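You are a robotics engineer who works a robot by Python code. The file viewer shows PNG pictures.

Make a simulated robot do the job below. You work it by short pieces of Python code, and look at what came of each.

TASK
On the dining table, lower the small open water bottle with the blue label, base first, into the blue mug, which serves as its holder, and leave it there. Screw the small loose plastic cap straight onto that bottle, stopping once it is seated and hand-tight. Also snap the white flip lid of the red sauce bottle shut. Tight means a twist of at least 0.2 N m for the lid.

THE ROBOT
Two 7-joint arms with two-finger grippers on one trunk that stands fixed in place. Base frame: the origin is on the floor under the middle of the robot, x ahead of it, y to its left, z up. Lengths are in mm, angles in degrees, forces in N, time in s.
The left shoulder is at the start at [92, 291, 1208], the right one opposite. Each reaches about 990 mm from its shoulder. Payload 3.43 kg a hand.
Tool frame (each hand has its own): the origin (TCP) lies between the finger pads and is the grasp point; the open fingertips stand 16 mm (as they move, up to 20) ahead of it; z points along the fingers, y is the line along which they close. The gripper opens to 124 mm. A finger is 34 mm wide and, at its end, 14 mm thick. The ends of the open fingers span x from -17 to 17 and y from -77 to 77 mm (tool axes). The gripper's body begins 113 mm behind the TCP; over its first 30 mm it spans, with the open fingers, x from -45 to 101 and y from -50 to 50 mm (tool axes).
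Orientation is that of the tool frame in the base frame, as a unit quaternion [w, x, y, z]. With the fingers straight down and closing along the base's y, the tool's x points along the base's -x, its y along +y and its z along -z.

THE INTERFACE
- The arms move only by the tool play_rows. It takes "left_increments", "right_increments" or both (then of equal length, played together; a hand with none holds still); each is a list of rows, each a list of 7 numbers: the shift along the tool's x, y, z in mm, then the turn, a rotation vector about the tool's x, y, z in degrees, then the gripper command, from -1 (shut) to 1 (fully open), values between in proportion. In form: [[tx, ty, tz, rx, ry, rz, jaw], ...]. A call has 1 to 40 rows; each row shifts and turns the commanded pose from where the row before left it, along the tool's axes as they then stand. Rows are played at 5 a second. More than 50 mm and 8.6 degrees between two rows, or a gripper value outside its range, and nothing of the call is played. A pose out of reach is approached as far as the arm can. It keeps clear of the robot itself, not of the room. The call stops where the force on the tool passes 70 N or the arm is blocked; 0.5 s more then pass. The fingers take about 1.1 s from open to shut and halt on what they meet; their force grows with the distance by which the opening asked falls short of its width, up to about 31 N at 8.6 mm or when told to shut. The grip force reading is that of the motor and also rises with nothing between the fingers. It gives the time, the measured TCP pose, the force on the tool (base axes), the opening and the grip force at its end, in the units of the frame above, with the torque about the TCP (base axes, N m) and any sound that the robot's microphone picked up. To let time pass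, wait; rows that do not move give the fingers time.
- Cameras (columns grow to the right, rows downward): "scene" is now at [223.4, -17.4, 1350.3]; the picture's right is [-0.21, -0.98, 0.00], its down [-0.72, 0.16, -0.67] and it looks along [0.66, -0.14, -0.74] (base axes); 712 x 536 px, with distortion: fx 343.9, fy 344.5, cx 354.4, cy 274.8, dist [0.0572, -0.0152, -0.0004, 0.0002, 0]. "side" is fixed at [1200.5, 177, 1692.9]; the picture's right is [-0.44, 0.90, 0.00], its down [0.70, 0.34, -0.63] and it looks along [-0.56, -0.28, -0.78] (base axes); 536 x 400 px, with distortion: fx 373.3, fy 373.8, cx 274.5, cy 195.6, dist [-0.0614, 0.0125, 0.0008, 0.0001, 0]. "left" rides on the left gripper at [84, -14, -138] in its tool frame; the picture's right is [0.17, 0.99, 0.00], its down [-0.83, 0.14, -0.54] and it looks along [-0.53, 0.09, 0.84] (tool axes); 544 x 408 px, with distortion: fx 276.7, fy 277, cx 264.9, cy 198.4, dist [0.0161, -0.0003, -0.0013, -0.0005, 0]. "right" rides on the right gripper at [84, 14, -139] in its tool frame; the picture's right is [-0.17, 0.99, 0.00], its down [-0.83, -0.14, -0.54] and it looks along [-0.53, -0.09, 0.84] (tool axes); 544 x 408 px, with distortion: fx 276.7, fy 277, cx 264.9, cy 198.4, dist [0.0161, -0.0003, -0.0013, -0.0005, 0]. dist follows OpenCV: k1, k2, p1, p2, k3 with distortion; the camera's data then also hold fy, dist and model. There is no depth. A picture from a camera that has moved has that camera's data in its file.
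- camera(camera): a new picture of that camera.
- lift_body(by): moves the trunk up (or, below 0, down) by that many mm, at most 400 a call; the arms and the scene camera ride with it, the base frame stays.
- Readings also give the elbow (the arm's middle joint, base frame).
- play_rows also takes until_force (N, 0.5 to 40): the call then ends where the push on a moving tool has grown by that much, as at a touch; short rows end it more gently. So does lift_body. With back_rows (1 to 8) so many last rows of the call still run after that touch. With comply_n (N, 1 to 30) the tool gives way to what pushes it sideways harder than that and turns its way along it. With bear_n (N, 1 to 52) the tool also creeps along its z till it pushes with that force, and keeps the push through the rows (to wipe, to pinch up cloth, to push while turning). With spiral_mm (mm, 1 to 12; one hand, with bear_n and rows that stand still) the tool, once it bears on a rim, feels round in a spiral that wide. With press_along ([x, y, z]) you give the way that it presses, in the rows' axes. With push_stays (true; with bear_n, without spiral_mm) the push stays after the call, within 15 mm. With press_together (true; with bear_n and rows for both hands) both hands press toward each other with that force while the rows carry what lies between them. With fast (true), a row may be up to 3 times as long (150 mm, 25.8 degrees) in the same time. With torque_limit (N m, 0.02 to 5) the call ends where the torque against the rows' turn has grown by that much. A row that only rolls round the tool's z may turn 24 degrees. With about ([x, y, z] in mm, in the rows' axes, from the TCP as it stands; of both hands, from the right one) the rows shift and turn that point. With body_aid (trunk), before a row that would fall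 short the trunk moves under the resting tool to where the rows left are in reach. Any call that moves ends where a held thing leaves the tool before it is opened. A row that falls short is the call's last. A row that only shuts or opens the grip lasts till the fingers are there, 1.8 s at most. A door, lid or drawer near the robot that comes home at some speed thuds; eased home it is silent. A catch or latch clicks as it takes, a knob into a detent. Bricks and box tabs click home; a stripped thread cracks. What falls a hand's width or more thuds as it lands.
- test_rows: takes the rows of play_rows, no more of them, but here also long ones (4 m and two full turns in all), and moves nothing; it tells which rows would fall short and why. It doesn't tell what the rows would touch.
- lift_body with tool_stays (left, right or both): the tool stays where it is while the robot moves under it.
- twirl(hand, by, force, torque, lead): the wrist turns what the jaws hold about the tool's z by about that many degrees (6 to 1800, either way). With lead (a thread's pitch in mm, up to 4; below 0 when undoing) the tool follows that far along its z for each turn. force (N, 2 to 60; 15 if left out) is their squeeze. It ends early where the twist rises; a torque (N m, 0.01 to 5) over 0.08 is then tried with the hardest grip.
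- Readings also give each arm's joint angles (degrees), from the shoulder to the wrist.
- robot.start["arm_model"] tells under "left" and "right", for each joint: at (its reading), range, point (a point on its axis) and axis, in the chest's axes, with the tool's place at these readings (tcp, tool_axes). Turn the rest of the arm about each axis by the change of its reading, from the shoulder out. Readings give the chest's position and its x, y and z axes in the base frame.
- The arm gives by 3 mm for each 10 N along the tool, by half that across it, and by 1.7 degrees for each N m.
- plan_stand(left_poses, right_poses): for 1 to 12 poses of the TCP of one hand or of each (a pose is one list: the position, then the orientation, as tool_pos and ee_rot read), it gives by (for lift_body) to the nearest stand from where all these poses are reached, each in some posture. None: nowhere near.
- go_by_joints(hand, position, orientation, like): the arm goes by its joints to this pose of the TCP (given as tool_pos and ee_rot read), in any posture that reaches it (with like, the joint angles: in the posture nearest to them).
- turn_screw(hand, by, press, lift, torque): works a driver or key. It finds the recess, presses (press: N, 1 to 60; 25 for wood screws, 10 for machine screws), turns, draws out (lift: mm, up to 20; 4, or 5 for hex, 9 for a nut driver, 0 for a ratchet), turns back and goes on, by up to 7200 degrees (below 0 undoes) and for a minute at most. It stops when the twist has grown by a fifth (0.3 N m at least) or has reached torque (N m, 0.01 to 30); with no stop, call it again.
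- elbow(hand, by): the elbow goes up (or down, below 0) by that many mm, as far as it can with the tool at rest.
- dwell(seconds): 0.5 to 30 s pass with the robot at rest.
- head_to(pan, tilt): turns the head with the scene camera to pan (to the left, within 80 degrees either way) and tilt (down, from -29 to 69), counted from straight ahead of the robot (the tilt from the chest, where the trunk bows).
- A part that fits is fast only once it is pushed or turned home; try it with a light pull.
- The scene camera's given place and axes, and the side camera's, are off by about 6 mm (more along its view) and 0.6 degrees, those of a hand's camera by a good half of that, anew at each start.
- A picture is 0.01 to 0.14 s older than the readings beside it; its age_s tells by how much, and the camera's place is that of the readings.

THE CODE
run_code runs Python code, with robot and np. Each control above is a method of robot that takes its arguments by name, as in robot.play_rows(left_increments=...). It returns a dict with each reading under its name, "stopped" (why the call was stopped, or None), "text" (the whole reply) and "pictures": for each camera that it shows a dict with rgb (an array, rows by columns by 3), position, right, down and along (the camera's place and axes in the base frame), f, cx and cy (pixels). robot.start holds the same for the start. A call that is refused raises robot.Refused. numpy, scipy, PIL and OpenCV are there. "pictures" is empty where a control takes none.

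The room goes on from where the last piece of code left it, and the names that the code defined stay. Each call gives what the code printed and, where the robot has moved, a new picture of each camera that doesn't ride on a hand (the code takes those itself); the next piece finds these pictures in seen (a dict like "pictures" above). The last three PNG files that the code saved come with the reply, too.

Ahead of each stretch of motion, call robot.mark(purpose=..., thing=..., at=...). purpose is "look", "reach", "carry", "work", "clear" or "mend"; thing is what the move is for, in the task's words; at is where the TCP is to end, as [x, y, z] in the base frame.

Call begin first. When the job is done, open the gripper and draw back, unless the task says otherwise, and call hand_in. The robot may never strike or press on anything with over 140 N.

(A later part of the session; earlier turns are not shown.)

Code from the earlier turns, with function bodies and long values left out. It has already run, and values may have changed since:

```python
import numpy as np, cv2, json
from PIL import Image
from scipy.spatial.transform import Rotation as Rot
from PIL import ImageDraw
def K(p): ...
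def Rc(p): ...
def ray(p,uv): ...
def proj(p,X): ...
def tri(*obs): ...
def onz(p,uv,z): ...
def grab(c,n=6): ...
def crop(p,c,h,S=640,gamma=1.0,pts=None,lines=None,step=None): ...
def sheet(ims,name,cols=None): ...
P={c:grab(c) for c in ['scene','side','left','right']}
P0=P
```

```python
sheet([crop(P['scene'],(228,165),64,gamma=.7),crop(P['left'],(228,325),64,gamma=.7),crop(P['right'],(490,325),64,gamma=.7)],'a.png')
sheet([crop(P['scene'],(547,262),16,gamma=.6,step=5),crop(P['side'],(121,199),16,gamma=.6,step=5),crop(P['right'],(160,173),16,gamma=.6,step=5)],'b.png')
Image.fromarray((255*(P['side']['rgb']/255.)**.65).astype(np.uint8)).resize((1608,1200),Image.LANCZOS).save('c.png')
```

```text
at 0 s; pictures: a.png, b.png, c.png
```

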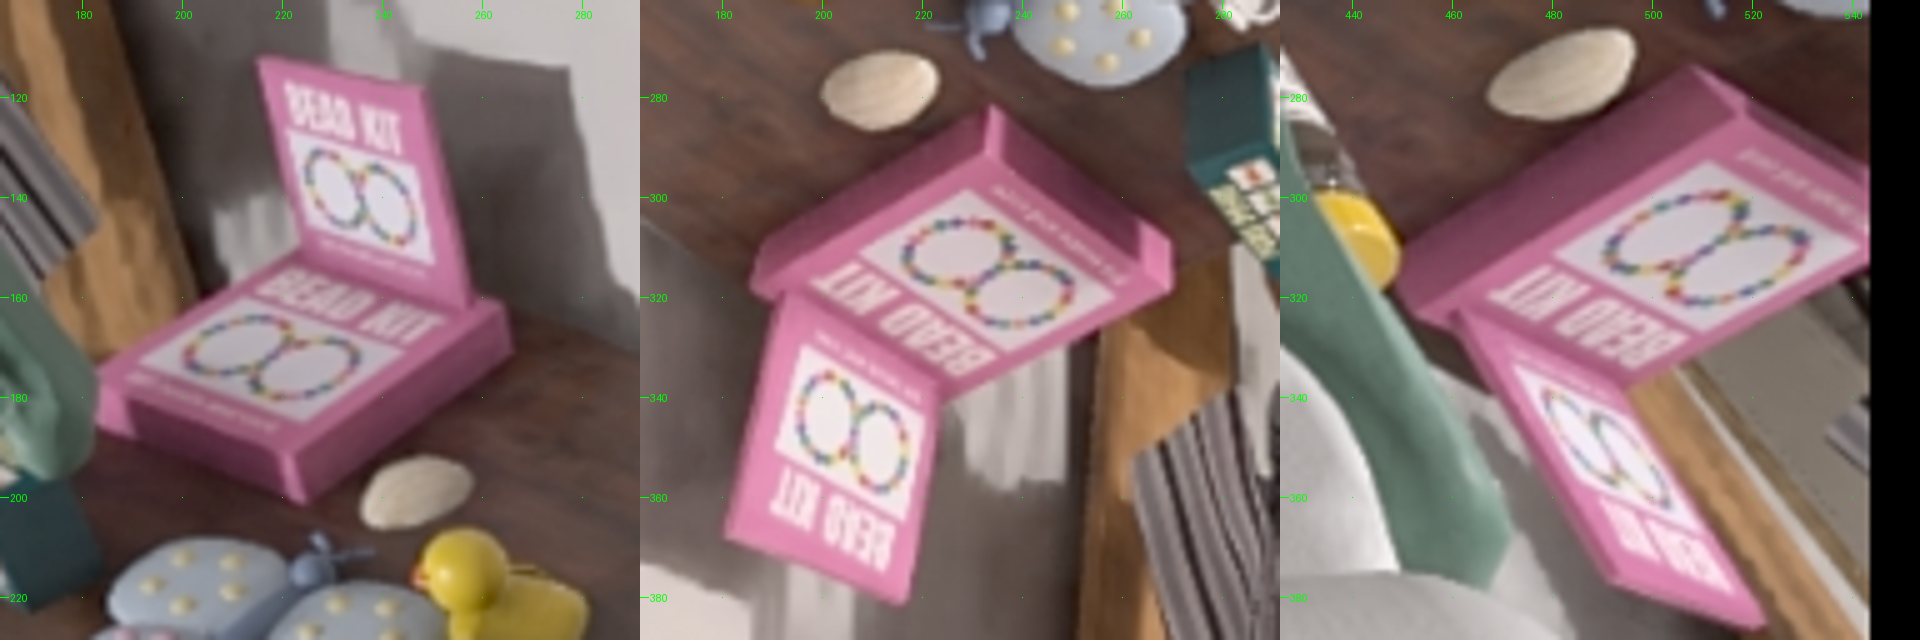

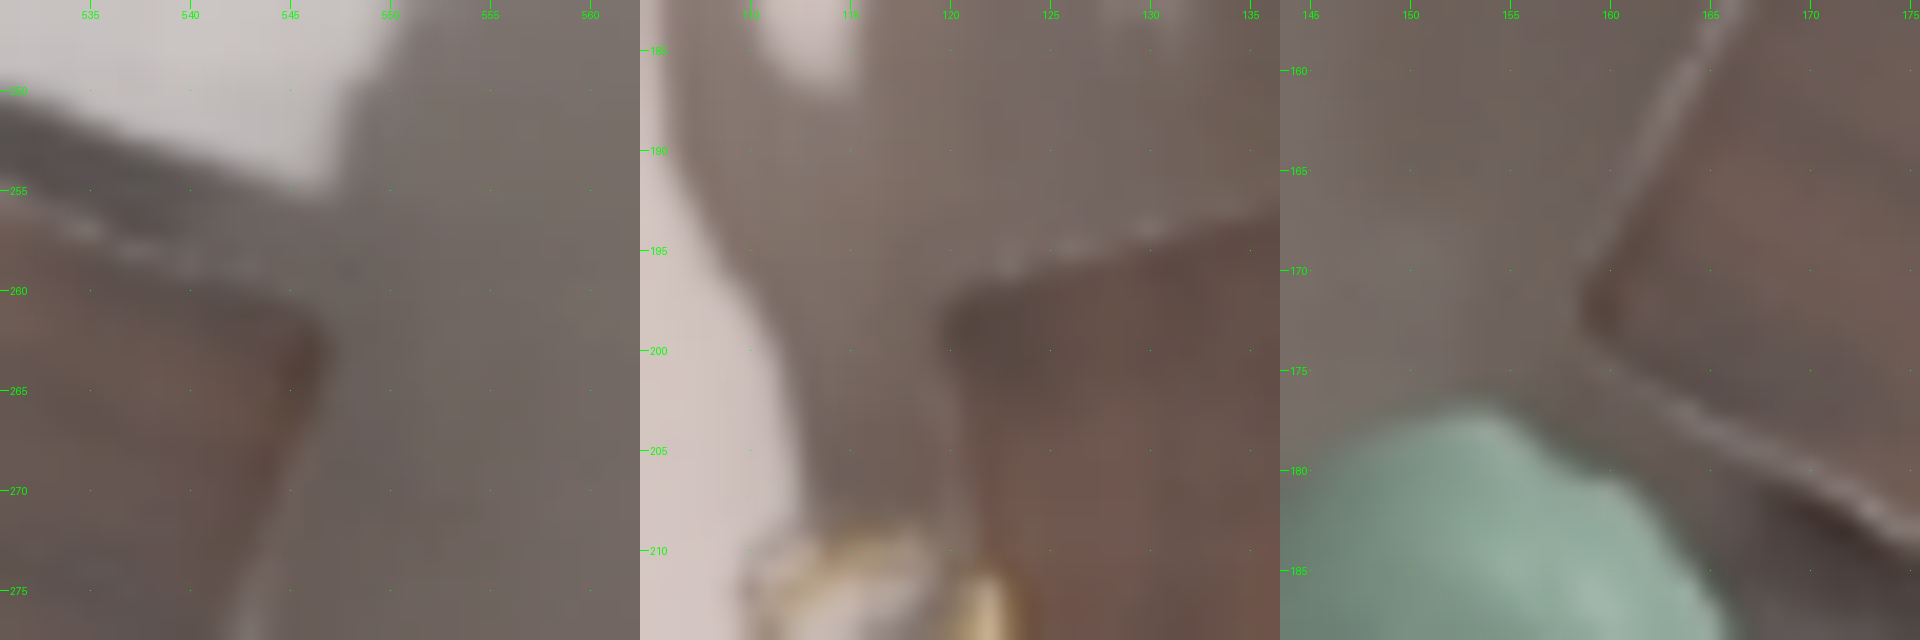

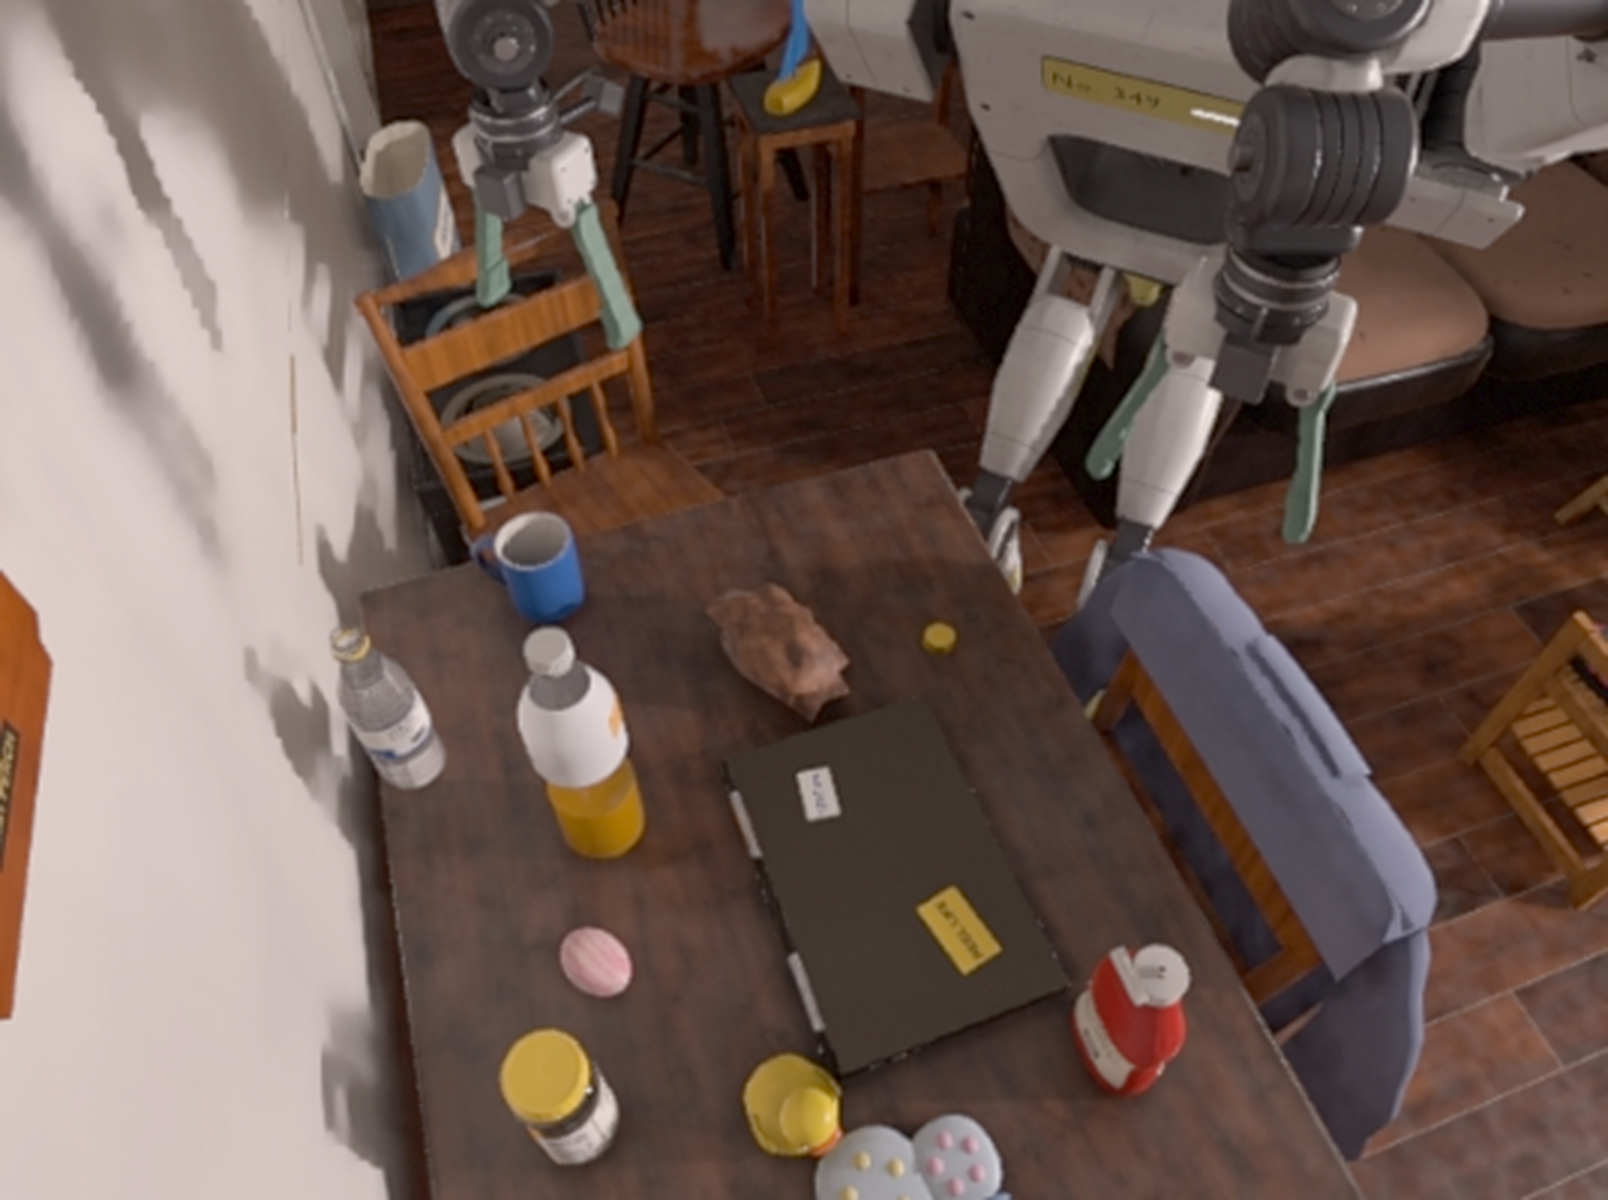

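```python
from scipy.optimize import least_squares
CAMS=['scene','side','left','right']
for c in CAMS: P0[c]['cam']=c
def cpx(c,h,S,xy,off=0):
    s=S/(2*h); return (int(round(c[0]-h))+(xy[0]-off)/s-.5,int(round(c[1]-h))+xy[1]/s-.5)
OBS=[]
def add(p,c,h,S,off,d,sig=.4):
    for n,xy in d.items(): OBS.append((p,n,np.array(cpx(c,h,S,xy,off)),sig))
def addp(p,d,sig=.5):
    for n,uv in d.items(): OBS.append((p,n,np.array(uv,float),sig))
add(P0['scene'],(283,297),90,900,0,dict(whk=(628,384),whb=(711,438),wfb=(665,481),wfk=(584,425),yhk=(215,337),yhb=(351,375),yfb=(305,441),yfk=(166,403)))
add(P0['side'],(298,296),75,900,900,dict(whb=(1155,219),wfb=(1219,205),wfk=(1245,303),whk=(1178,319),yhb=(1394,490),yfb=(1468,443),yfk=(1568,574),yhk=(1492,626)))
add(P0['left'],(180,135),100,900,0,dict(wfb=(259,362),whb=(207,396),yfb=(616,542),yfk=(734,630),yhk=(684,685),yhb=(566,601)))
add(P0['right'],(460,130),100,900,900,dict(wfb=(1311,399),wfk=(1376,480),whk=(1305,535),whb=(1240,457),yfb=(1686,473),yhb=(1603,560)))
add(P0['scene'],(228,165),64,640,0,dict(b1=(302,417),b2=(405,350),b3=(139,361),b4=(250,298),b5=(302,504),b6=(258,57),b7=(431,265)),.6)
add(P0['left'],(228,325),64,640,640,dict(b1=(968,188),b2=(857,253),b3=(1116,294),b4=(1005,353),b5=(993,104),b6=(904,604),b7=(800,345)),.6)
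add(P0['right'],(490,325),64,640,1280,dict(b1=(1709,160),b2=(1554,259),b3=(1861,244),b4=(1700,332),b5=(1694,65),b7=(1514,364)),.7)
addp(P0['scene'],dict(ring=(467.5,169.3),mug=(505.8,272.2),noz=(143,230.5),cap=(325.1,390.8),tc=(547.5,261)))
addp(P0['side'],dict(ring=(116.7,214.7),mug=(177,180),noz=(386.7,323),cap=(312.8,211.3),tc=(119,197.3)))
addp(P0['right'],dict(ring=(262.7,285.5),mug=(236.7,133.7),tc=(157.3,173.5)))
addp(P0['left'],dict(noz=(297.8,240.5)))
ERR={c:np.zeros(6) for c in CAMS}
def fix(p,e=None):
    e=ERR[p['cam']] if e is None else e
    R=Rc(p); q=dict(p); q['position']=np.array(p['position'])+R.T@e[:3]
    R2=Rot.from_rotvec(np.radians(e[3:])).as_matrix()@R
    q['right'],q['down'],q['along']=R2; return q
PRI={'scene':[3.5,3.5,5,.35,.35,.35],'side':[3.5,3.5,5,.35,.35,.35],'left':[2,2,3,.2,.2,.2],'right':[2,2,3,.2,.2,.2]}
KNOWN={}
def bundle(show=True):
    global PT
    names=sorted({o[1] for o in OBS if sum(q[1]==o[1] for q in OBS)>1 or o[1] in KNOWN})
    X0=[KNOWN[n][0] if n in KNOWN else tri(*[(o[0],o[2]) for o in OBS if o[1]==n])[0] for n in names]
    use=[o for o in OBS if o[1] in names]
    def res(x):
        E={c:x[6*i:6*i+6] for i,c in enumerate(CAMS)}; X=dict(zip(names,x[24:].reshape(-1,3)))
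        r=[]; cache={}
        for p,n,uv,s in use:
            if id(p) not in cache: cache[id(p)]=fix(p,E[p['cam']])
            r+=list((proj(cache[id(p)],X[n])[0]-uv)/s)
        for c in CAMS: r+=list(E[c]/PRI[c])
        zs=np.array([X[n][2] for n in ['whk','whb','wfb','wfk','yhk','yhb','yfb','yfk']]); r+=list((zs-zs.mean())/.7)
        for n,(v,s) in KNOWN.items():
            if n in X: r+=list((X[n]-v)/s)
        return np.array(r)
    s=least_squares(res,np.r_[np.concatenate([ERR[c] for c in CAMS]),np.ravel(X0)],loss='soft_l1',f_scale=2)
    for i,c in enumerate(CAMS): ERR[c]=s.x[6*i:6*i+6]
    PT=dict(zip(names,s.x[24:].reshape(-1,3)))
    sd=np.sqrt(np.diag(np.linalg.inv(s.jac.T@s.jac)))
    if show:
        for i,c in enumerate(CAMS): print(c,ERR[c].round(2),sd[6*i:6*i+6].round(2))
        for i,n in enumerate(names): print(n,PT[n].round(1),sd[24+3*i:27+3*i].round(1))
        r=s.fun[:2*len(use)].reshape(-1,2)
        print('rms',np.sqrt((r**2).mean()),[(o[0]['cam'],o[1],x.round(1)) for o,x in zip(use,r) if np.abs(x).max()>1.8])
bundle()
```

```text
scene [ 0.88 -2.12  5.94 -0.36 -0.39 -0.12] [2.22 2.27 2.52 0.18 0.16 0.13]
side [ 0.76  0.89 -3.87  0.19  0.05  0.13] [2.95 3.1  4.02 0.2  0.16 0.2 ]
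left [-0.33 -0.51  0.7  -0.01 -0.04 -0.11] [1.75 1.61 2.24 0.15 0.17 0.14]
right [ 0.19 -0.81 -2.47 -0.1  -0.09  0.1 ] [1.81 1.64 2.3  0.16 0.15 0.14]
b1 [1205.7  165.8  757.6] [6. 3. 5.]
b2 [1275.3  105.3  758.5] [6.6 2.9 5.1]
b3 [1291.8  266.3  757.2] [7.  3.8 5.3]
b4 [1362.8  204.5  757.4] [7.8 3.6 5.4]
b5 [1173.3  174.4  721.6] [5.8 3.1 5.2]
b6 [1417.5  163.1  884. ] [19.1  3.5  8.5]
b7 [1328.9   80.1  785.9] [7.2 2.9 5. ]
cap [510.4 -28.5 731.4] [2.3 2.  4.4]
mug [ 647.7 -439.6  815.3] [2.3 2.5 3.8]
noz [836.7 269.9 898.9] [2.7 2.5 3. ]
ring [ 883.  -436.3  920.3] [2.9 2.5 3.1]
tc [ 738.5 -640.3  716.6] [2.9 3.9 4.8]
wfb [709.9 -62.6 736.8] [2.3 1.8 3.7]
wfk [750.  -29.6 736.5] [2.4 1.9 3.7]
whb [729.8 -86.7 736.7] [2.3 1.8 3.7]
whk [770.9 -53.6 736.4] [2.5 1.9 3.7]
yfb [768.5  94.4 736.5] [2.5 2.1 3.7]
yfk [805.6 156.1 736.5] [2.6 2.3 3.7]
yhb [803.8  72.9 736.7] [2.6 2.  3.7]
yhk [841.9 134.7 736.6] [2.8 2.2 3.7]
rms 0.4407452897090901 []
at 0 s; pictures: none, as the robot has not moved
```

```python
F={c:fix(P0[c]) for c in CAMS}
def circ(c,r,n=48,ax=(0,0,1)):
    ax=np.array(ax,float);ax/=np.linalg.norm(ax)
    a=np.cross(ax,[1,0,0.] if abs(ax[0])<.9 else [0,1,0.]);a/=np.linalg.norm(a);b=np.cross(ax,a)
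    t=np.linspace(0,2*np.pi,n+1)[:,None]; return np.array(c)+r*(np.cos(t)*a+np.sin(t)*b)
B=PT['ring'][:2];M=PT['mug'][:2]
Cs=[circ([*B,722],29),circ([*B,783],30),circ([*B,822],30),circ([*B,920],16),circ([*B,934],13)]
L=lambda p,Cs:[proj(p,c) for c in Cs]
sheet([crop(F['scene'],(457,202),48,gamma=.8,lines=L(F['scene'],Cs)),crop(F['side'],(128,235),36,gamma=.7,lines=L(F['side'],Cs)),crop(F['right'],(263,252),52,gamma=.8,lines=L(F['right'],Cs))],'a.png')
Cs=[circ([*M,815.3],38),circ([*M,815.3],35),circ([*M,722],36)]
sheet([crop(F['scene'],(502,285),40,gamma=.7,lines=L(F['scene'],Cs)),crop(F['side'],(178,188),30,gamma=.7,lines=L(F['side'],Cs)),crop(F['right'],(235,128),44,gamma=.8,lines=L(F['right'],Cs))],'b.png')
print('table back edge',onz(F['scene'],(547.5,261),718),onz(F['scene'],(410,212),718),onz(F['right'],(380,292),718),onz(F['side'],(144,398),718))
print('table other corners',onz(F['side'],(311,150),718),onz(F['scene'],(30,268),718))
print('orange top',tri((F['scene'],(389.5,149)),(F['side'],(182.5,215))))
print('orange base',onz(F['scene'],(380.5,252),720))
print('wall crack',tri((F['scene'],(549.5,213.5)),(F['side'],(100,188))),tri((F['scene'],(648,240.3)),(F['side'],(98,146)),(F['right'],(41,173))))
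print('jar top',tri((F['scene'],(314,161)),(F['side'],(181.5,357))))
print('bread',tri((F['scene'],(366,310)),(F['side'],(266,218)),(F['right'],(426,87))))
print('chair',tri((F['scene'],(42,327)),(F['left'],(402,167))))
```

```text
table back edge [ 737.4 -639.   718. ] [1009.2 -364.8  718. ] [1201.8 -153.6  718. ] [1189.1 -174.2  718. ]
table other corners [ 241.3 -147.1  718. ] [985.8 619.6 718. ]
orange top (array([ 851.6, -230. , 1009. ]), [0.6, 0.6])
orange base [ 859.3 -232.2  720. ]
wall crack (array([ 790. , -625.5,  829.7]), [1.0, 1.0]) (array([ 653.7, -763. ,  834.7]), [2.7, 3.6, 1.6])
jar top (array([1090. ,  -99.4,  868.6]), [1.1, 1.1])
bread (array([ 634.6, -135.5,  783.1]), [1.9, 3.2, 2.5])
chair (array([698.3, 441.4, 820.6]), [1.1, 1.1])
at 0 s; pictures: a.png, b.png
```

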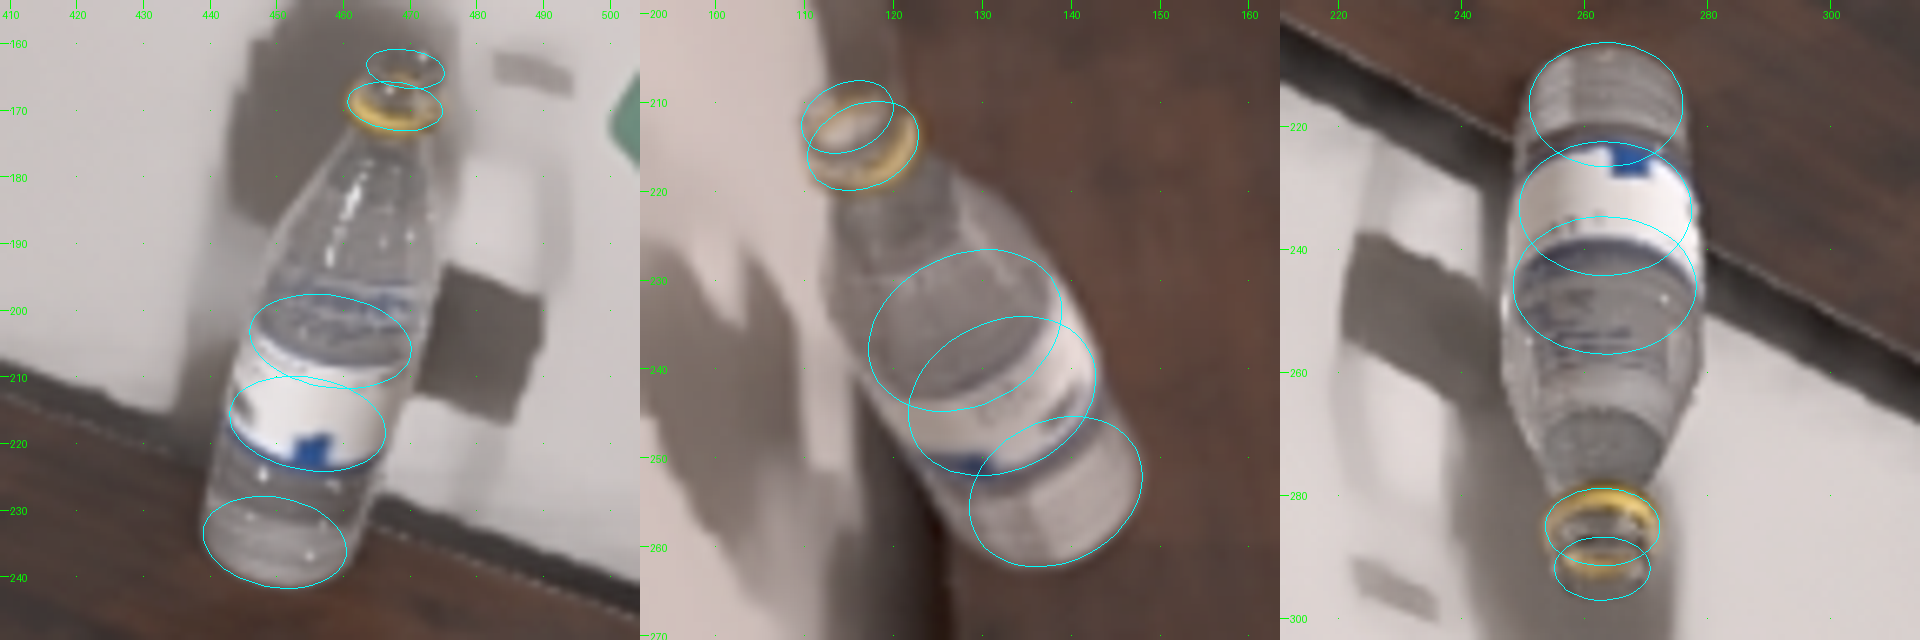

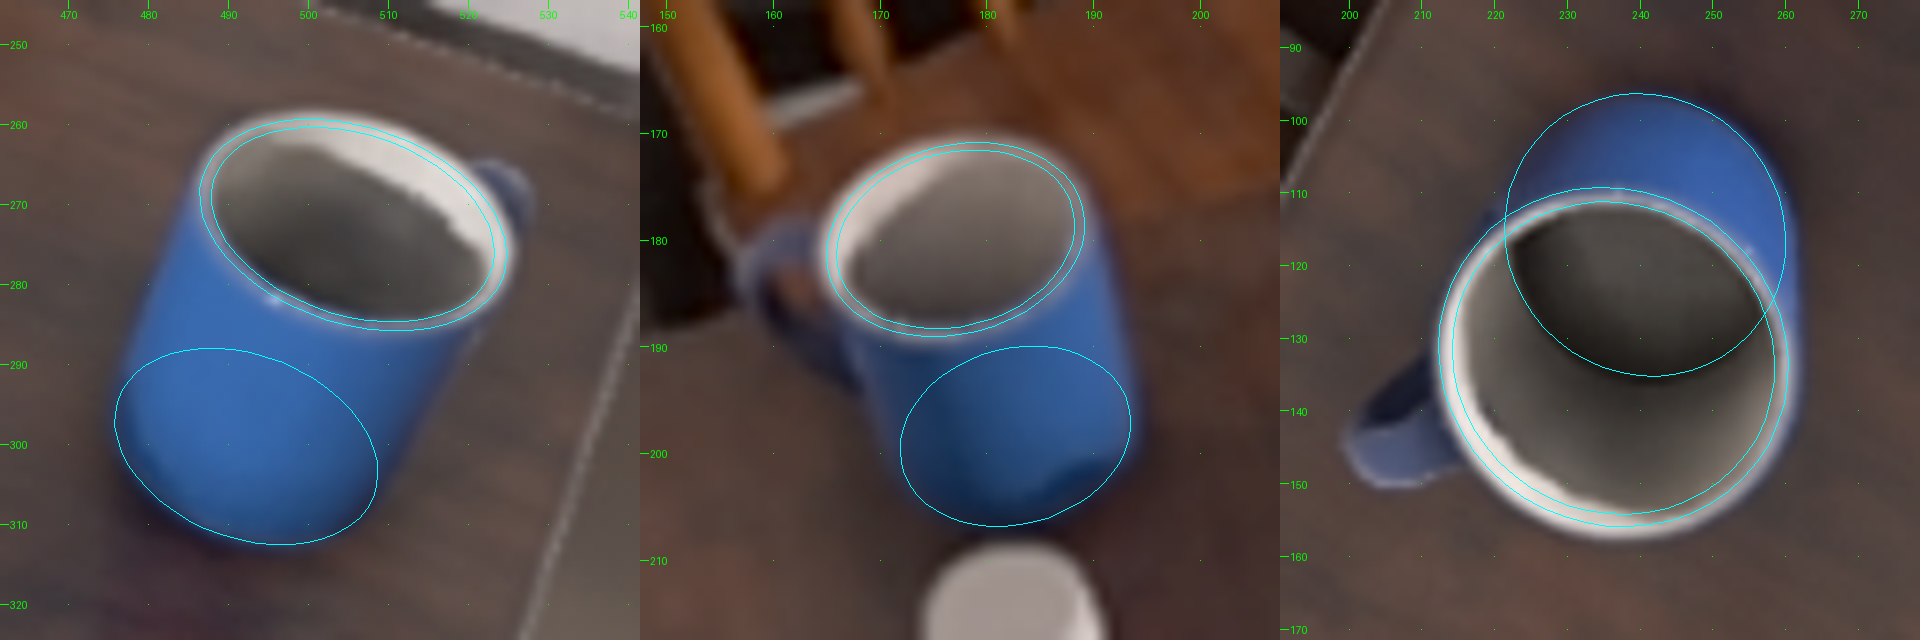

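```python
def q2R(q): return Rot.from_quat([q[1],q[2],q[3],q[0]]).as_matrix()
def R2q(R): q=Rot.from_matrix(R).as_quat(); return [q[3],q[0],q[1],q[2]]
def ori(az,pitch,roll=0):
    # fingers point along azimuth az, pitched down by pitch; roll 0: camera under / robot side
    a,p=np.radians([az,pitch]); z=np.array([np.cos(a)*np.cos(p),np.sin(a)*np.cos(p),-np.sin(p)]); y=np.array([-np.sin(a),np.cos(a),0])
    return np.c_[np.cross(y,z),y,z]@Rot.from_euler('z',roll,degrees=True).as_matrix()
def pose(p,R): return [float(v) for v in list(p)+R2q(R)]
def ps(**k):
    try:
        r=robot.plan_stand(**k); return r['text']
    except robot.Refused as e: return 'refused '+str(e)
for az in (-90,-50,0,130):
    print('L top',az,ps(left_poses=[pose([648,-440,950],ori(az,90))]))
for pit in (10,25,40):
    for roll in (0,180):
        print('L side',pit,roll,ps(left_poses=[pose([648,-440,843],ori(-55,pit,roll))]))
for pit in (20,35,45,60):
    for roll in (0,180):
        print('R bottle',pit,roll,ps(right_poses=[pose([883,-436,840],ori(-25,pit,roll)),pose([648,-440,960],ori(-25,pit,roll)),pose([648,-440,845],ori(-25,pit,roll))]))
print('R cap',ps(right_poses=[pose([510,-28,735],ori(0,90)),pose([648,-440,950],ori(0,90))]))
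print('L lid',ps(left_poses=[pose([837,270,915],ori(0,90))]))
```

```text
L top -90 by: None
L top -50 by: None
L top 0 by: None
L top 130 by: None
L side 10 0 by: None
L side 10 180 by: None
L side 25 0 by: None
L side 25 180 by: None
L side 40 0 by: None
L side 40 180 by: None
R bottle 20 0 by: -100.0
R bottle 20 180 by: -100.0
R bottle 35 0 by: -200.0
R bottle 35 180 by: -200.0
R bottle 45 0 by: -100.0
R bottle 45 180 by: -200.0
R bottle 60 0 by: -100.0
R bottle 60 180 by: -300.0
R cap by: 0.0
L lid by: None
at 0 s; pictures: scene, side
```

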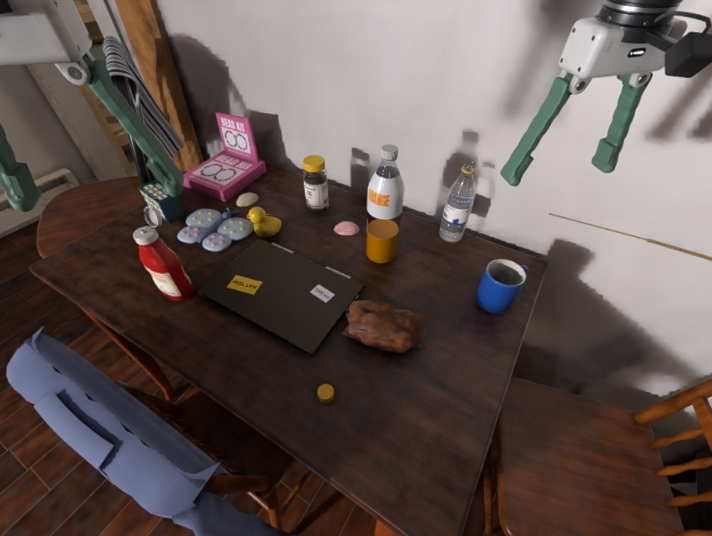

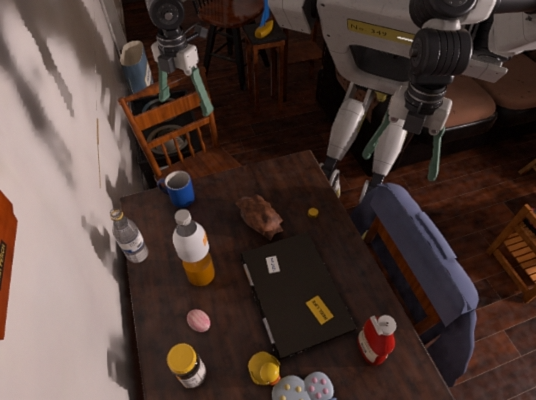

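```python
AM=robot.start['arm_model']
def fk(h,q,full=False):
    m=AM[h];R=np.eye(3);t=np.zeros(3);pts=[]
    for i in range(7):
        a=np.array(m['axis'][i]);a=a/np.linalg.norm(a);p=np.array(m['point'][i])
        pts.append(R@p+t)
        Ri=cv2.Rodrigues(a*np.radians(q[i]-m['at'][i]))[0]
        t=R@(p-Ri@p)+t;R=R@Ri
    T=R@np.array(m['tcp'])+t;RR=R@np.array(m['tool_axes']).T
    return (T,RR,np.array(pts)) if full else (T,RR)
CP0=np.array(robot.start['chest position']);CR0=np.array(robot.start['chest axes']).T
T,R=fk('left',robot.start['left_joint angles']);print(CR0@T+CP0,(CR0@R).round(2))
def ik(h,p,R,CP,CR,q0=None,n=8,seed=0,margin=1):
    rg=np.array(AM[h]['range']);lo,hi=rg[:,0]+margin,rg[:,1]-margin;rs=np.random.RandomState(seed)
    pc=CR.T@(np.array(p)-CP);Rcn=CR.T@R;out=[]
    for k in range(n):
        x0=np.clip(q0,lo+.01,hi-.01) if (k==0 and q0 is not None) else rs.uniform(lo,hi)
        def f(q):
            T,RR=fk(h,q);return np.r_[T-pc,200*cv2.Rodrigues(RR@Rcn.T)[0].ravel(),0.002*(q-x0)]
        s=least_squares(f,x0,bounds=(lo,hi),max_nfev=60);out.append((round(float(np.linalg.norm(s.fun[:6])),1),s.x.round(0)))
    return sorted(out,key=lambda o:o[0])
import time;t0=time.time()
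# how near can the left TCP get to the mug at all, chest only translated
for dz in (0,-100,-200,-300):
    CP=CP0+[0,0,dz];pc=CR0.T@(np.array([648,-440,843])-CP);rg=np.array(AM['left']['range']);best=None
    for k in range(6):
        s=least_squares(lambda q:fk('left',q)[0]-pc,np.random.uniform(rg[:,0],rg[:,1]),bounds=(rg[:,0],rg[:,1]),max_nfev=60)
        if best is None or s.cost<best.cost:best=s
    T,R=fk('left',best.x);print(dz,np.linalg.norm(best.fun).round(1),best.x.round(),(CR0@R)[:,2].round(2))
print(time.time()-t0)
for az in (-50,-60,-70,-80,-90):
    print(az,[(pit,roll,ps(left_poses=[pose([648,-440,843],ori(az,pit,roll))])) for pit in (0,15,30) for roll in (0,180)])
print(time.time()-t0)
```

```text
[ 597.50567313  170.16249785 1144.806986  ] [[-1. -0. -0.]
 [-0.  1.  0.]
 [ 0.  0. -1.]]
0 37.6 [ 89. -23. -90.  42.   0.  -5.  49.] [ 0.42 -0.86 -0.28]
-100 14.1 [ 97. -23. -90.  46.   0.  -5.  12.] [ 0.4  -0.89 -0.19]
-200 0.0 [103. -23. -86.  49.  -1.  -4. 172.] [ 0.37 -0.92 -0.09]
-300 0.0 [ 114.  -21.  -91.   54.    4.   -6. -168.] [ 0.36 -0.93  0.01]
1.2893879413604736
-50 [(0, 0, 'by: None'), (0, 180, 'by: None'), (15, 0, 'by: None'), (15, 180, 'by: None'), (30, 0, 'by: None'), (30, 180, 'by: None')]
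-60 [(0, 0, 'by: None'), (0, 180, 'by: None'), (15, 0, 'by: None'), (15, 180, 'by: None'), (30, 0, 'by: None'), (30, 180, 'by: None')]
-70 [(0, 0, 'by: None'), (0, 180, 'by: None'), (15, 0, 'by: None'), (15, 180, 'by: None'), (30, 0, 'by: None'), (30, 180, 'by: None')]
-80 [(0, 0, 'by: None'), (0, 180, 'by: None'), (15, 0, 'by: None'), (15, 180, 'by: None'), (30, 0, 'by: None'), (30, 180, 'by: None')]
-90 [(0, 0, 'by: None'), (0, 180, 'by: None'), (15, 0, 'by: None'), (15, 180, 'by: None'), (30, 0, 'by: None'), (30, 180, 'by: None')]
5.88224720954895
at 0 s; pictures: scene, side
```

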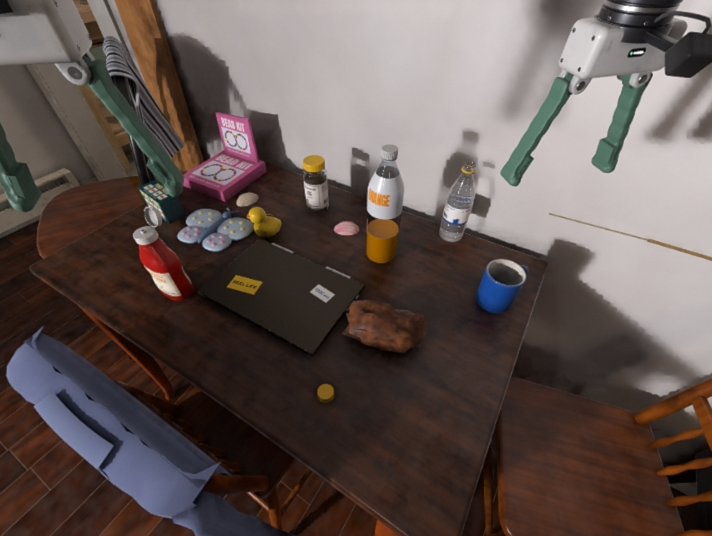

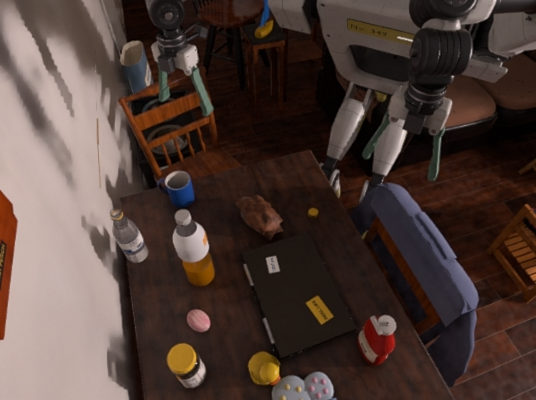

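```python
t0=time.time()
for z in (845,910):
  for az,pit in ((-65,5),(-65,20),(-55,10)):
    for roll in (0,180):
        o=[]
        for back in (15,30,45,60,80,110,150):
            p=np.array([648,-440,z])-back*np.array([.4,-.92,0])
            t=ps(left_poses=[pose(p,ori(az,pit,roll))])
            if 'None' not in t: o.append((back,t))
        print(z,az,pit,roll,o)
print(time.time()-t0)
def rows_between(p0,R0,p1,R1,jaw):
    return [list(map(float,R0.T@(np.array(p1)-p0)))+list(map(float,Rot.from_matrix(R0.T@R1).as_rotvec(degrees=True)))+[jaw]]
pl=np.array(robot.start['left_tool_pos']);Rl=q2R(robot.start['left_ee_rot'])
r=robot.test_rows(left_increments=rows_between(pl,Rl,[648,-440,850],ori(-66,8,0),1));print(r['text'])
```

```text
845 -65 5 0 [(15, 'by: -200.0'), (30, 'by: -200.0'), (45, 'by: -200.0'), (60, 'by: -200.0'), (80, 'by: -200.0'), (110, 'by: -200.0'), (150, 'by: -100.0')]
845 -65 5 180 [(15, 'by: -200.0'), (30, 'by: -200.0'), (45, 'by: -200.0'), (60, 'by: -200.0'), (80, 'by: -200.0'), (110, 'by: -200.0'), (150, 'by: -100.0')]
845 -65 20 0 [(30, 'by: -100.0'), (45, 'by: -200.0'), (60, 'by: -200.0'), (80, 'by: -200.0'), (110, 'by: -200.0'), (150, 'by: -100.0')]
845 -65 20 180 [(30, 'by: -100.0'), (45, 'by: -200.0'), (60, 'by: -200.0'), (80, 'by: -200.0'), (110, 'by: -200.0'), (150, 'by: -100.0')]
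845 -55 10 0 [(45, 'by: -100.0'), (60, 'by: -200.0'), (80, 'by: -200.0'), (110, 'by: -200.0'), (150, 'by: -100.0')]
845 -55 10 180 [(30, 'by: -200.0'), (45, 'by: -200.0'), (60, 'by: -200.0'), (80, 'by: -200.0'), (110, 'by: -200.0'), (150, 'by: -100.0')]
910 -65 5 0 [(30, 'by: -200.0'), (45, 'by: -200.0'), (60, 'by: -200.0'), (80, 'by: -200.0'), (110, 'by: -100.0'), (150, 'by: -100.0')]
910 -65 5 180 [(15, 'by: -100.0'), (30, 'by: -200.0'), (45, 'by: -200.0'), (60, 'by: -200.0'), (80, 'by: -200.0'), (110, 'by: -100.0'), (150, 'by: -100.0')]
910 -65 20 0 [(45, 'by: -100.0'), (60, 'by: -100.0'), (80, 'by: -100.0'), (110, 'by: -100.0'), (150, 'by: 0.0')]
910 -65 20 180 [(30, 'by: 0.0'), (45, 'by: -100.0'), (60, 'by: -100.0'), (80, 'by: -200.0'), (110, 'by: -100.0'), (150, 'by: 0.0')]
910 -55 10 0 [(45, 'by: -100.0'), (60, 'by: -100.0'), (80, 'by: -100.0'), (110, 'by: -100.0'), (150, 'by: 0.0')]
910 -55 10 180 [(30, 'by: -100.0'), (45, 'by: -100.0'), (60, 'by: -200.0'), (80, 'by: -200.0'), (110, 'by: -100.0'), (150, 'by: 0.0')]
11.818412065505981
left hand would fall short: row 1 (row 1: the arm would meet the robot's body; short by 191.0 mm and 29.0 degrees; no clear posture reaches the last pose from here; with body_aid the robot looks for a place from which the rows are in reach)
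at 0 s; pictures: scene, side
```

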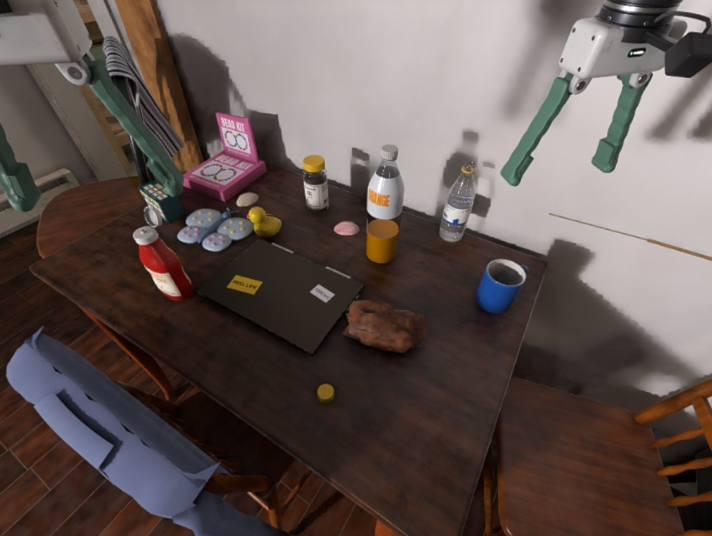

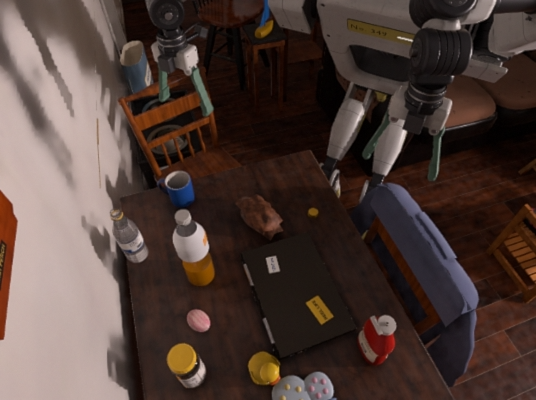

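```python
def ony(p,uv,y):
    o,d=ray(p,uv); return (o+d*(y-o[1])/d[1]).round(0)
for n,uv in dict(footR=(336,185),footL=(364,192)).items(): print(n,onz(F['side'],uv,20))
for n,uv in dict(ankR=(329,165),shinR=(353,103),kneeR=(360,88)).items(): print(n,[ony(F['side'],uv,y) for y in (-100,-130,-160)])
for n,uv in dict(ankL=(376,180),shinL=(397,130)).items(): print(n,[ony(F['side'],uv,y) for y in (70,100,130)])
sheet([crop(F['side'],(375,110),110,S=1000,gamma=.55)],'a.png')
# lid
print('cap top centre',tri((F['scene'],(143.7,232.2)),(F['side'],(386.5,324.7)),(F['left'],(297.3,238.3))))
print('lid rim centre',tri((F['scene'],(151.5,216.5)),(F['left'],(286,253.3))))
print('lid rim low',tri((F['scene'],(153.5,226.8)),(F['left'],(287.5,243))))
print('lid tab',tri((F['side'],(376.5,324.5)),(F['left'],(282,263.5))))
for az in (0,-20,20):
    print(az,[(pit,roll,ps(left_poses=[pose([870,250,925],ori(az,pit,roll)),pose([830,275,915],ori(az,pit,roll))])) for pit in (20,45,60,70) for roll in (0,180)])
print('R hold sauce',[(az,pit,roll,ps(right_poses=[pose([837,270,830],ori(az,pit,roll))])) for az in (40,50,60) for pit in (5,20) for roll in (180,)])
```

```text
footR [-240.1 -132.8   20. ]
footL [-263.1   32.8   20. ]
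ankR [array([ 124., -100.,  549.]), array([   8., -130.,  426.]), array([-108., -160.,  303.])]
shinR [array([-108., -100.,  713.]), array([-249., -130.,  607.]), array([-390., -160.,  502.])]
kneeR [array([-191., -100.,  737.]), array([-341., -130.,  634.]), array([-491., -160.,  531.])]
ankL [array([-367.,   70.,   39.]), array([ 65., 100., 495.]), array([497., 130., 950.])]
shinL [array([-827.,   70.,   69.]), array([-269.,  100.,  516.]), array([290., 130., 964.])]
cap top centre (array([837.7, 270.7, 893. ]), [0.7, 0.2, 0.8])
lid rim centre (array([858. , 252. , 913.7]), [0.6, 0.6])
lid rim low (array([849.3, 254.4, 895.2]), [0.4, 0.4])
lid tab (array([864.9, 246.4, 932.7]), [0.8, 0.8])
0 [(20, 0, 'by: 0.0'), (20, 180, 'by: 0.0'), (45, 0, 'by: -100.0'), (45, 180, 'by: -100.0'), (60, 0, 'by: -200.0'), (60, 180, 'by: -200.0'), (70, 0, 'by: -200.0'), (70, 180, 'by: -200.0')]
-20 [(20, 0, 'by: 0.0'), (20, 180, 'by: 0.0'), (45, 0, 'by: -100.0'), (45, 180, 'by: -100.0'), (60, 0, 'by: -200.0'), (60, 180, 'by: -200.0'), (70, 0, 'by: -200.0'), (70, 180, 'by: -200.0')]
20 [(20, 0, 'by: -100.0'), (20, 180, 'by: -100.0'), (45, 0, 'by: -200.0'), (45, 180, 'by: -200.0'), (60, 0, 'by: -200.0'), (60, 180, 'by: -200.0'), (70, 0, 'by: -200.0'), (70, 180, 'by: -200.0')]
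R hold sauce [(40, 5, 180, 'by: None'), (40, 20, 180, 'by: None'), (50, 5, 180, 'by: None'), (50, 20, 180, 'by: -200.0'), (60, 5, 180, 'by: -300.0'), (60, 20, 180, 'by: -200.0')]
at 0 s; pictures: scene, side, a.png
```

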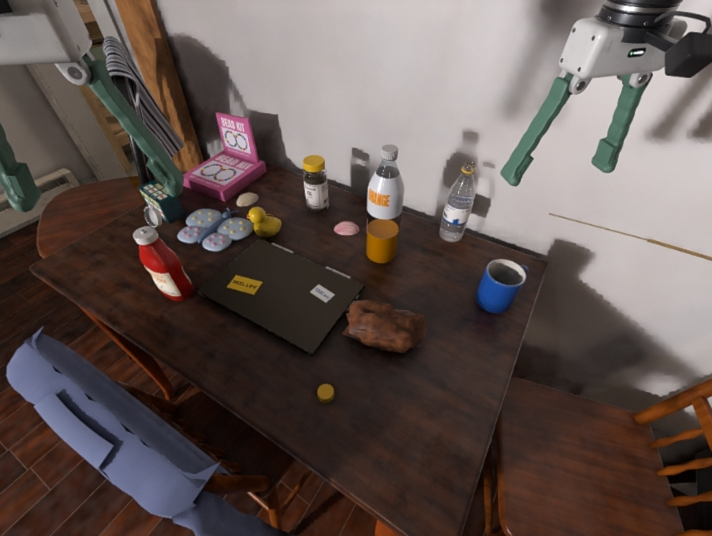

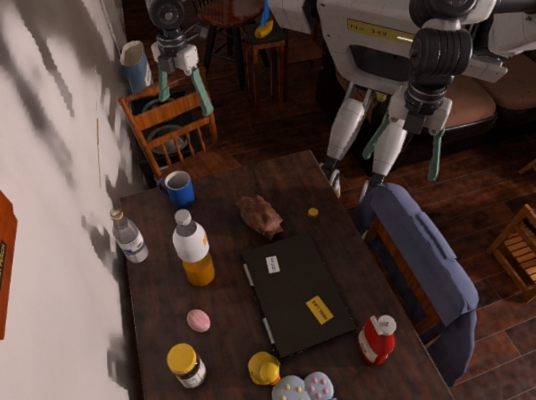

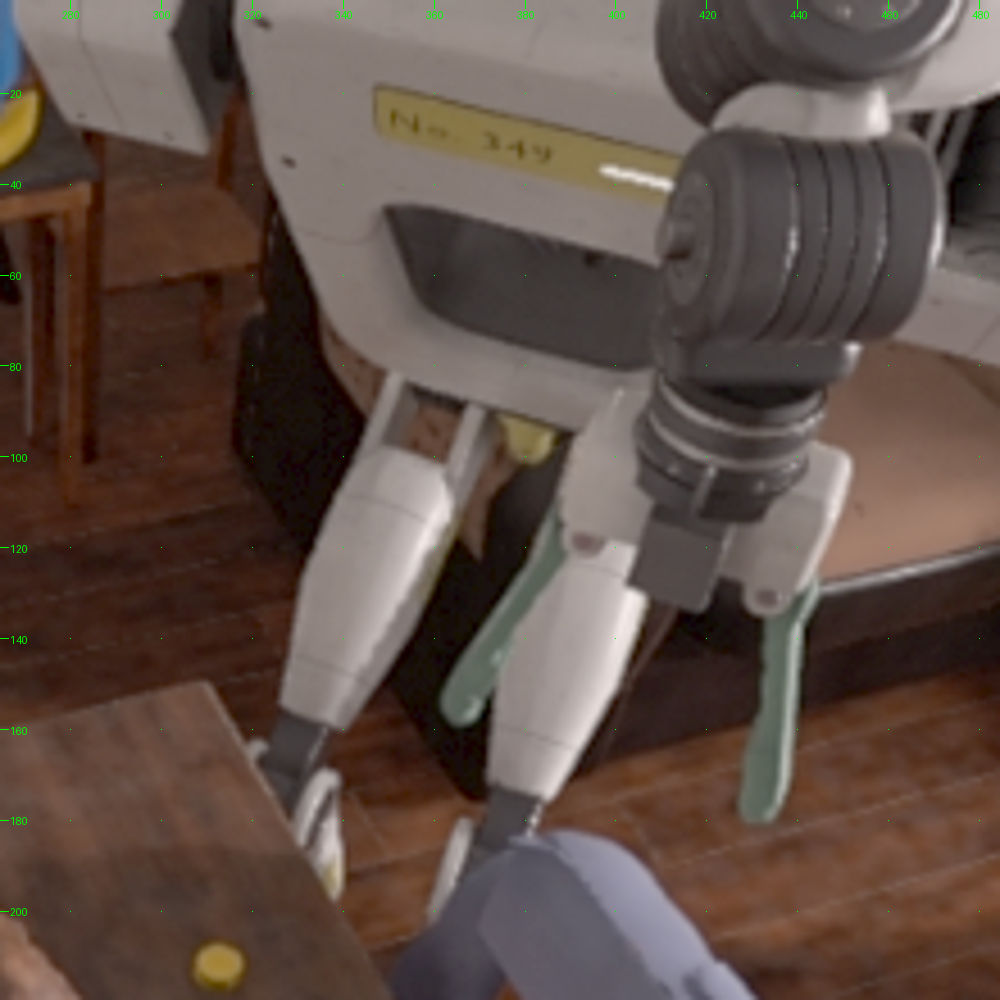

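```python
def st(r,hs=('left','right')):
    global S
    S=r
    print('t',r['clock'],'stopped',r['stopped'])
    for h in hs:
        print(h,r[h+'_tool_pos'],r[h+'_ee_rot'],'F',r[h+'_force'],'T',r[h+'_ft_torque'],'gap',r[h+'_finger_gap'],r[h+'_grasp_force'],'q',r[h+'_joint angles'],'el',r[h+'_elbow'])
robot.mark(purpose='reach',thing='small open water bottle with the blue label',at=[883,-436,840])
r=robot.lift_body(by=-110);print(r['text']);S=r
CH=[(CP0,CR0),(np.array(r['chest position']),np.array(r['chest axes']).T)]
```

```text
clock: 1.9
left_tool_pos: [596.3, 170.3, 1034.0]
left_ee_rot: [0.001, -0.001, 1.0, -0.001]
left_force: [-0.3, -0.3, -0.1]
left_ft_torque: [0.02, -0.02, 0.01]
left_finger_gap: 124.1
left_grasp_force: 0.1
left_joint angles: [169.5, 18.0, -111.8, 89.7, -83.7, 39.2, 156.2]
left_elbow: [398.6, 381.4, 1343.9]
right_tool_pos: [592.3, -386.7, 993.9]
right_ee_rot: [-0.001, 0.0, 1.0, 0.0]
right_force: [1.3, 0.3, -0.5]
right_ft_torque: [0.0, 0.0, 0.01]
right_finger_gap: 123.9
right_grasp_force: 0.0
right_joint angles: [2.9, 145.6, 36.3, 98.3, -68.4, 40.0, 140.4]
right_elbow: [321.9, -490.7, 1356.6]
trunk travel left (down, up): [-251.0, 339.0]
chest position: [95.2, -0.1, 1116.2]
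chest axes: [[0.7899, 0.0, -0.6132], [0.0, 1.0, -0.0001], [0.6132, 0.0, 0.7899]]
head pan, tilt: [-12.2, 47.6]
at 2 s; pictures: scene, side
```

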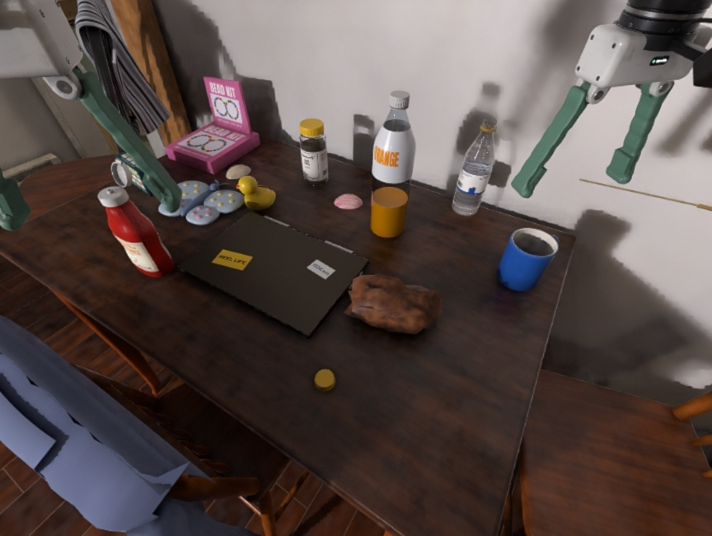

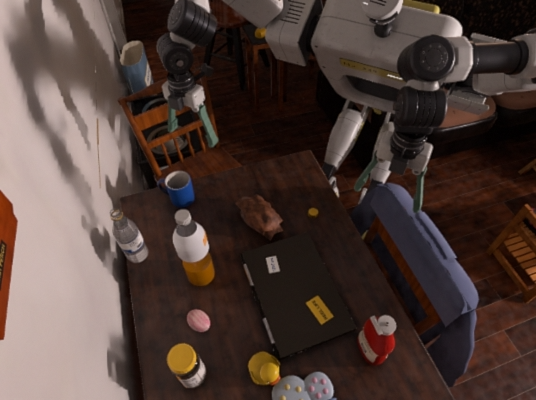

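```python
def shot(c,n=6):
    p=grab(c,n);p['cam']=c;return p
P1={c:shot(c) for c in CAMS}
t0=time.time()
for z in (843,860):
  for az,pit in ((-62,0),(-62,8),(-68,0),(-68,8),(-68,15),(-74,5)):
    for roll in (0,180):
        o=[]
        for back in (0,6,12,20):
            p=np.array([648,-440,z])-back*np.array([.4,-.92,0])
            t=ps(left_poses=[pose(p,ori(az,pit,roll))])
            if 'None' not in t: o.append((back,t[4:]))
        print(z,az,pit,roll,o)
print(time.time()-t0)
sheet([Image.fromarray(P1[c]['rgb']).resize((952,714),Image.LANCZOS) for c in ('left','right')],'a.png')
```

```text
843 -62 0 0 [(12, '-100.0'), (20, '-100.0')]
843 -62 0 180 [(20, '-100.0')]
843 -62 8 0 [(20, '-100.0')]
843 -62 8 180 [(20, '-100.0')]
843 -68 0 0 [(20, '-100.0')]
843 -68 0 180 [(6, '-100.0'), (12, '-100.0'), (20, '-100.0')]
843 -68 8 0 [(20, '-100.0')]
843 -68 8 180 [(20, '-100.0')]
843 -68 15 0 []
843 -68 15 180 [(20, '0.0')]
843 -74 5 0 [(20, '-100.0')]
843 -74 5 180 [(12, '-100.0'), (20, '-100.0')]
860 -62 0 0 [(20, '-100.0')]
860 -62 0 180 [(20, '-100.0')]
860 -62 8 0 [(20, '0.0')]
860 -62 8 180 [(20, '0.0')]
860 -68 0 0 [(20, '-100.0')]
860 -68 0 180 [(12, '-100.0'), (20, '-100.0')]
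860 -68 8 0 [(20, '-100.0')]
860 -68 8 180 [(12, '0.0'), (20, '-100.0')]
860 -68 15 0 []
860 -68 15 180 [(20, '0.0')]
860 -74 5 0 [(20, '-100.0')]
860 -74 5 180 [(20, '-100.0')]
12.451776504516602
at 2 s; pictures: scene, side, a.png
```

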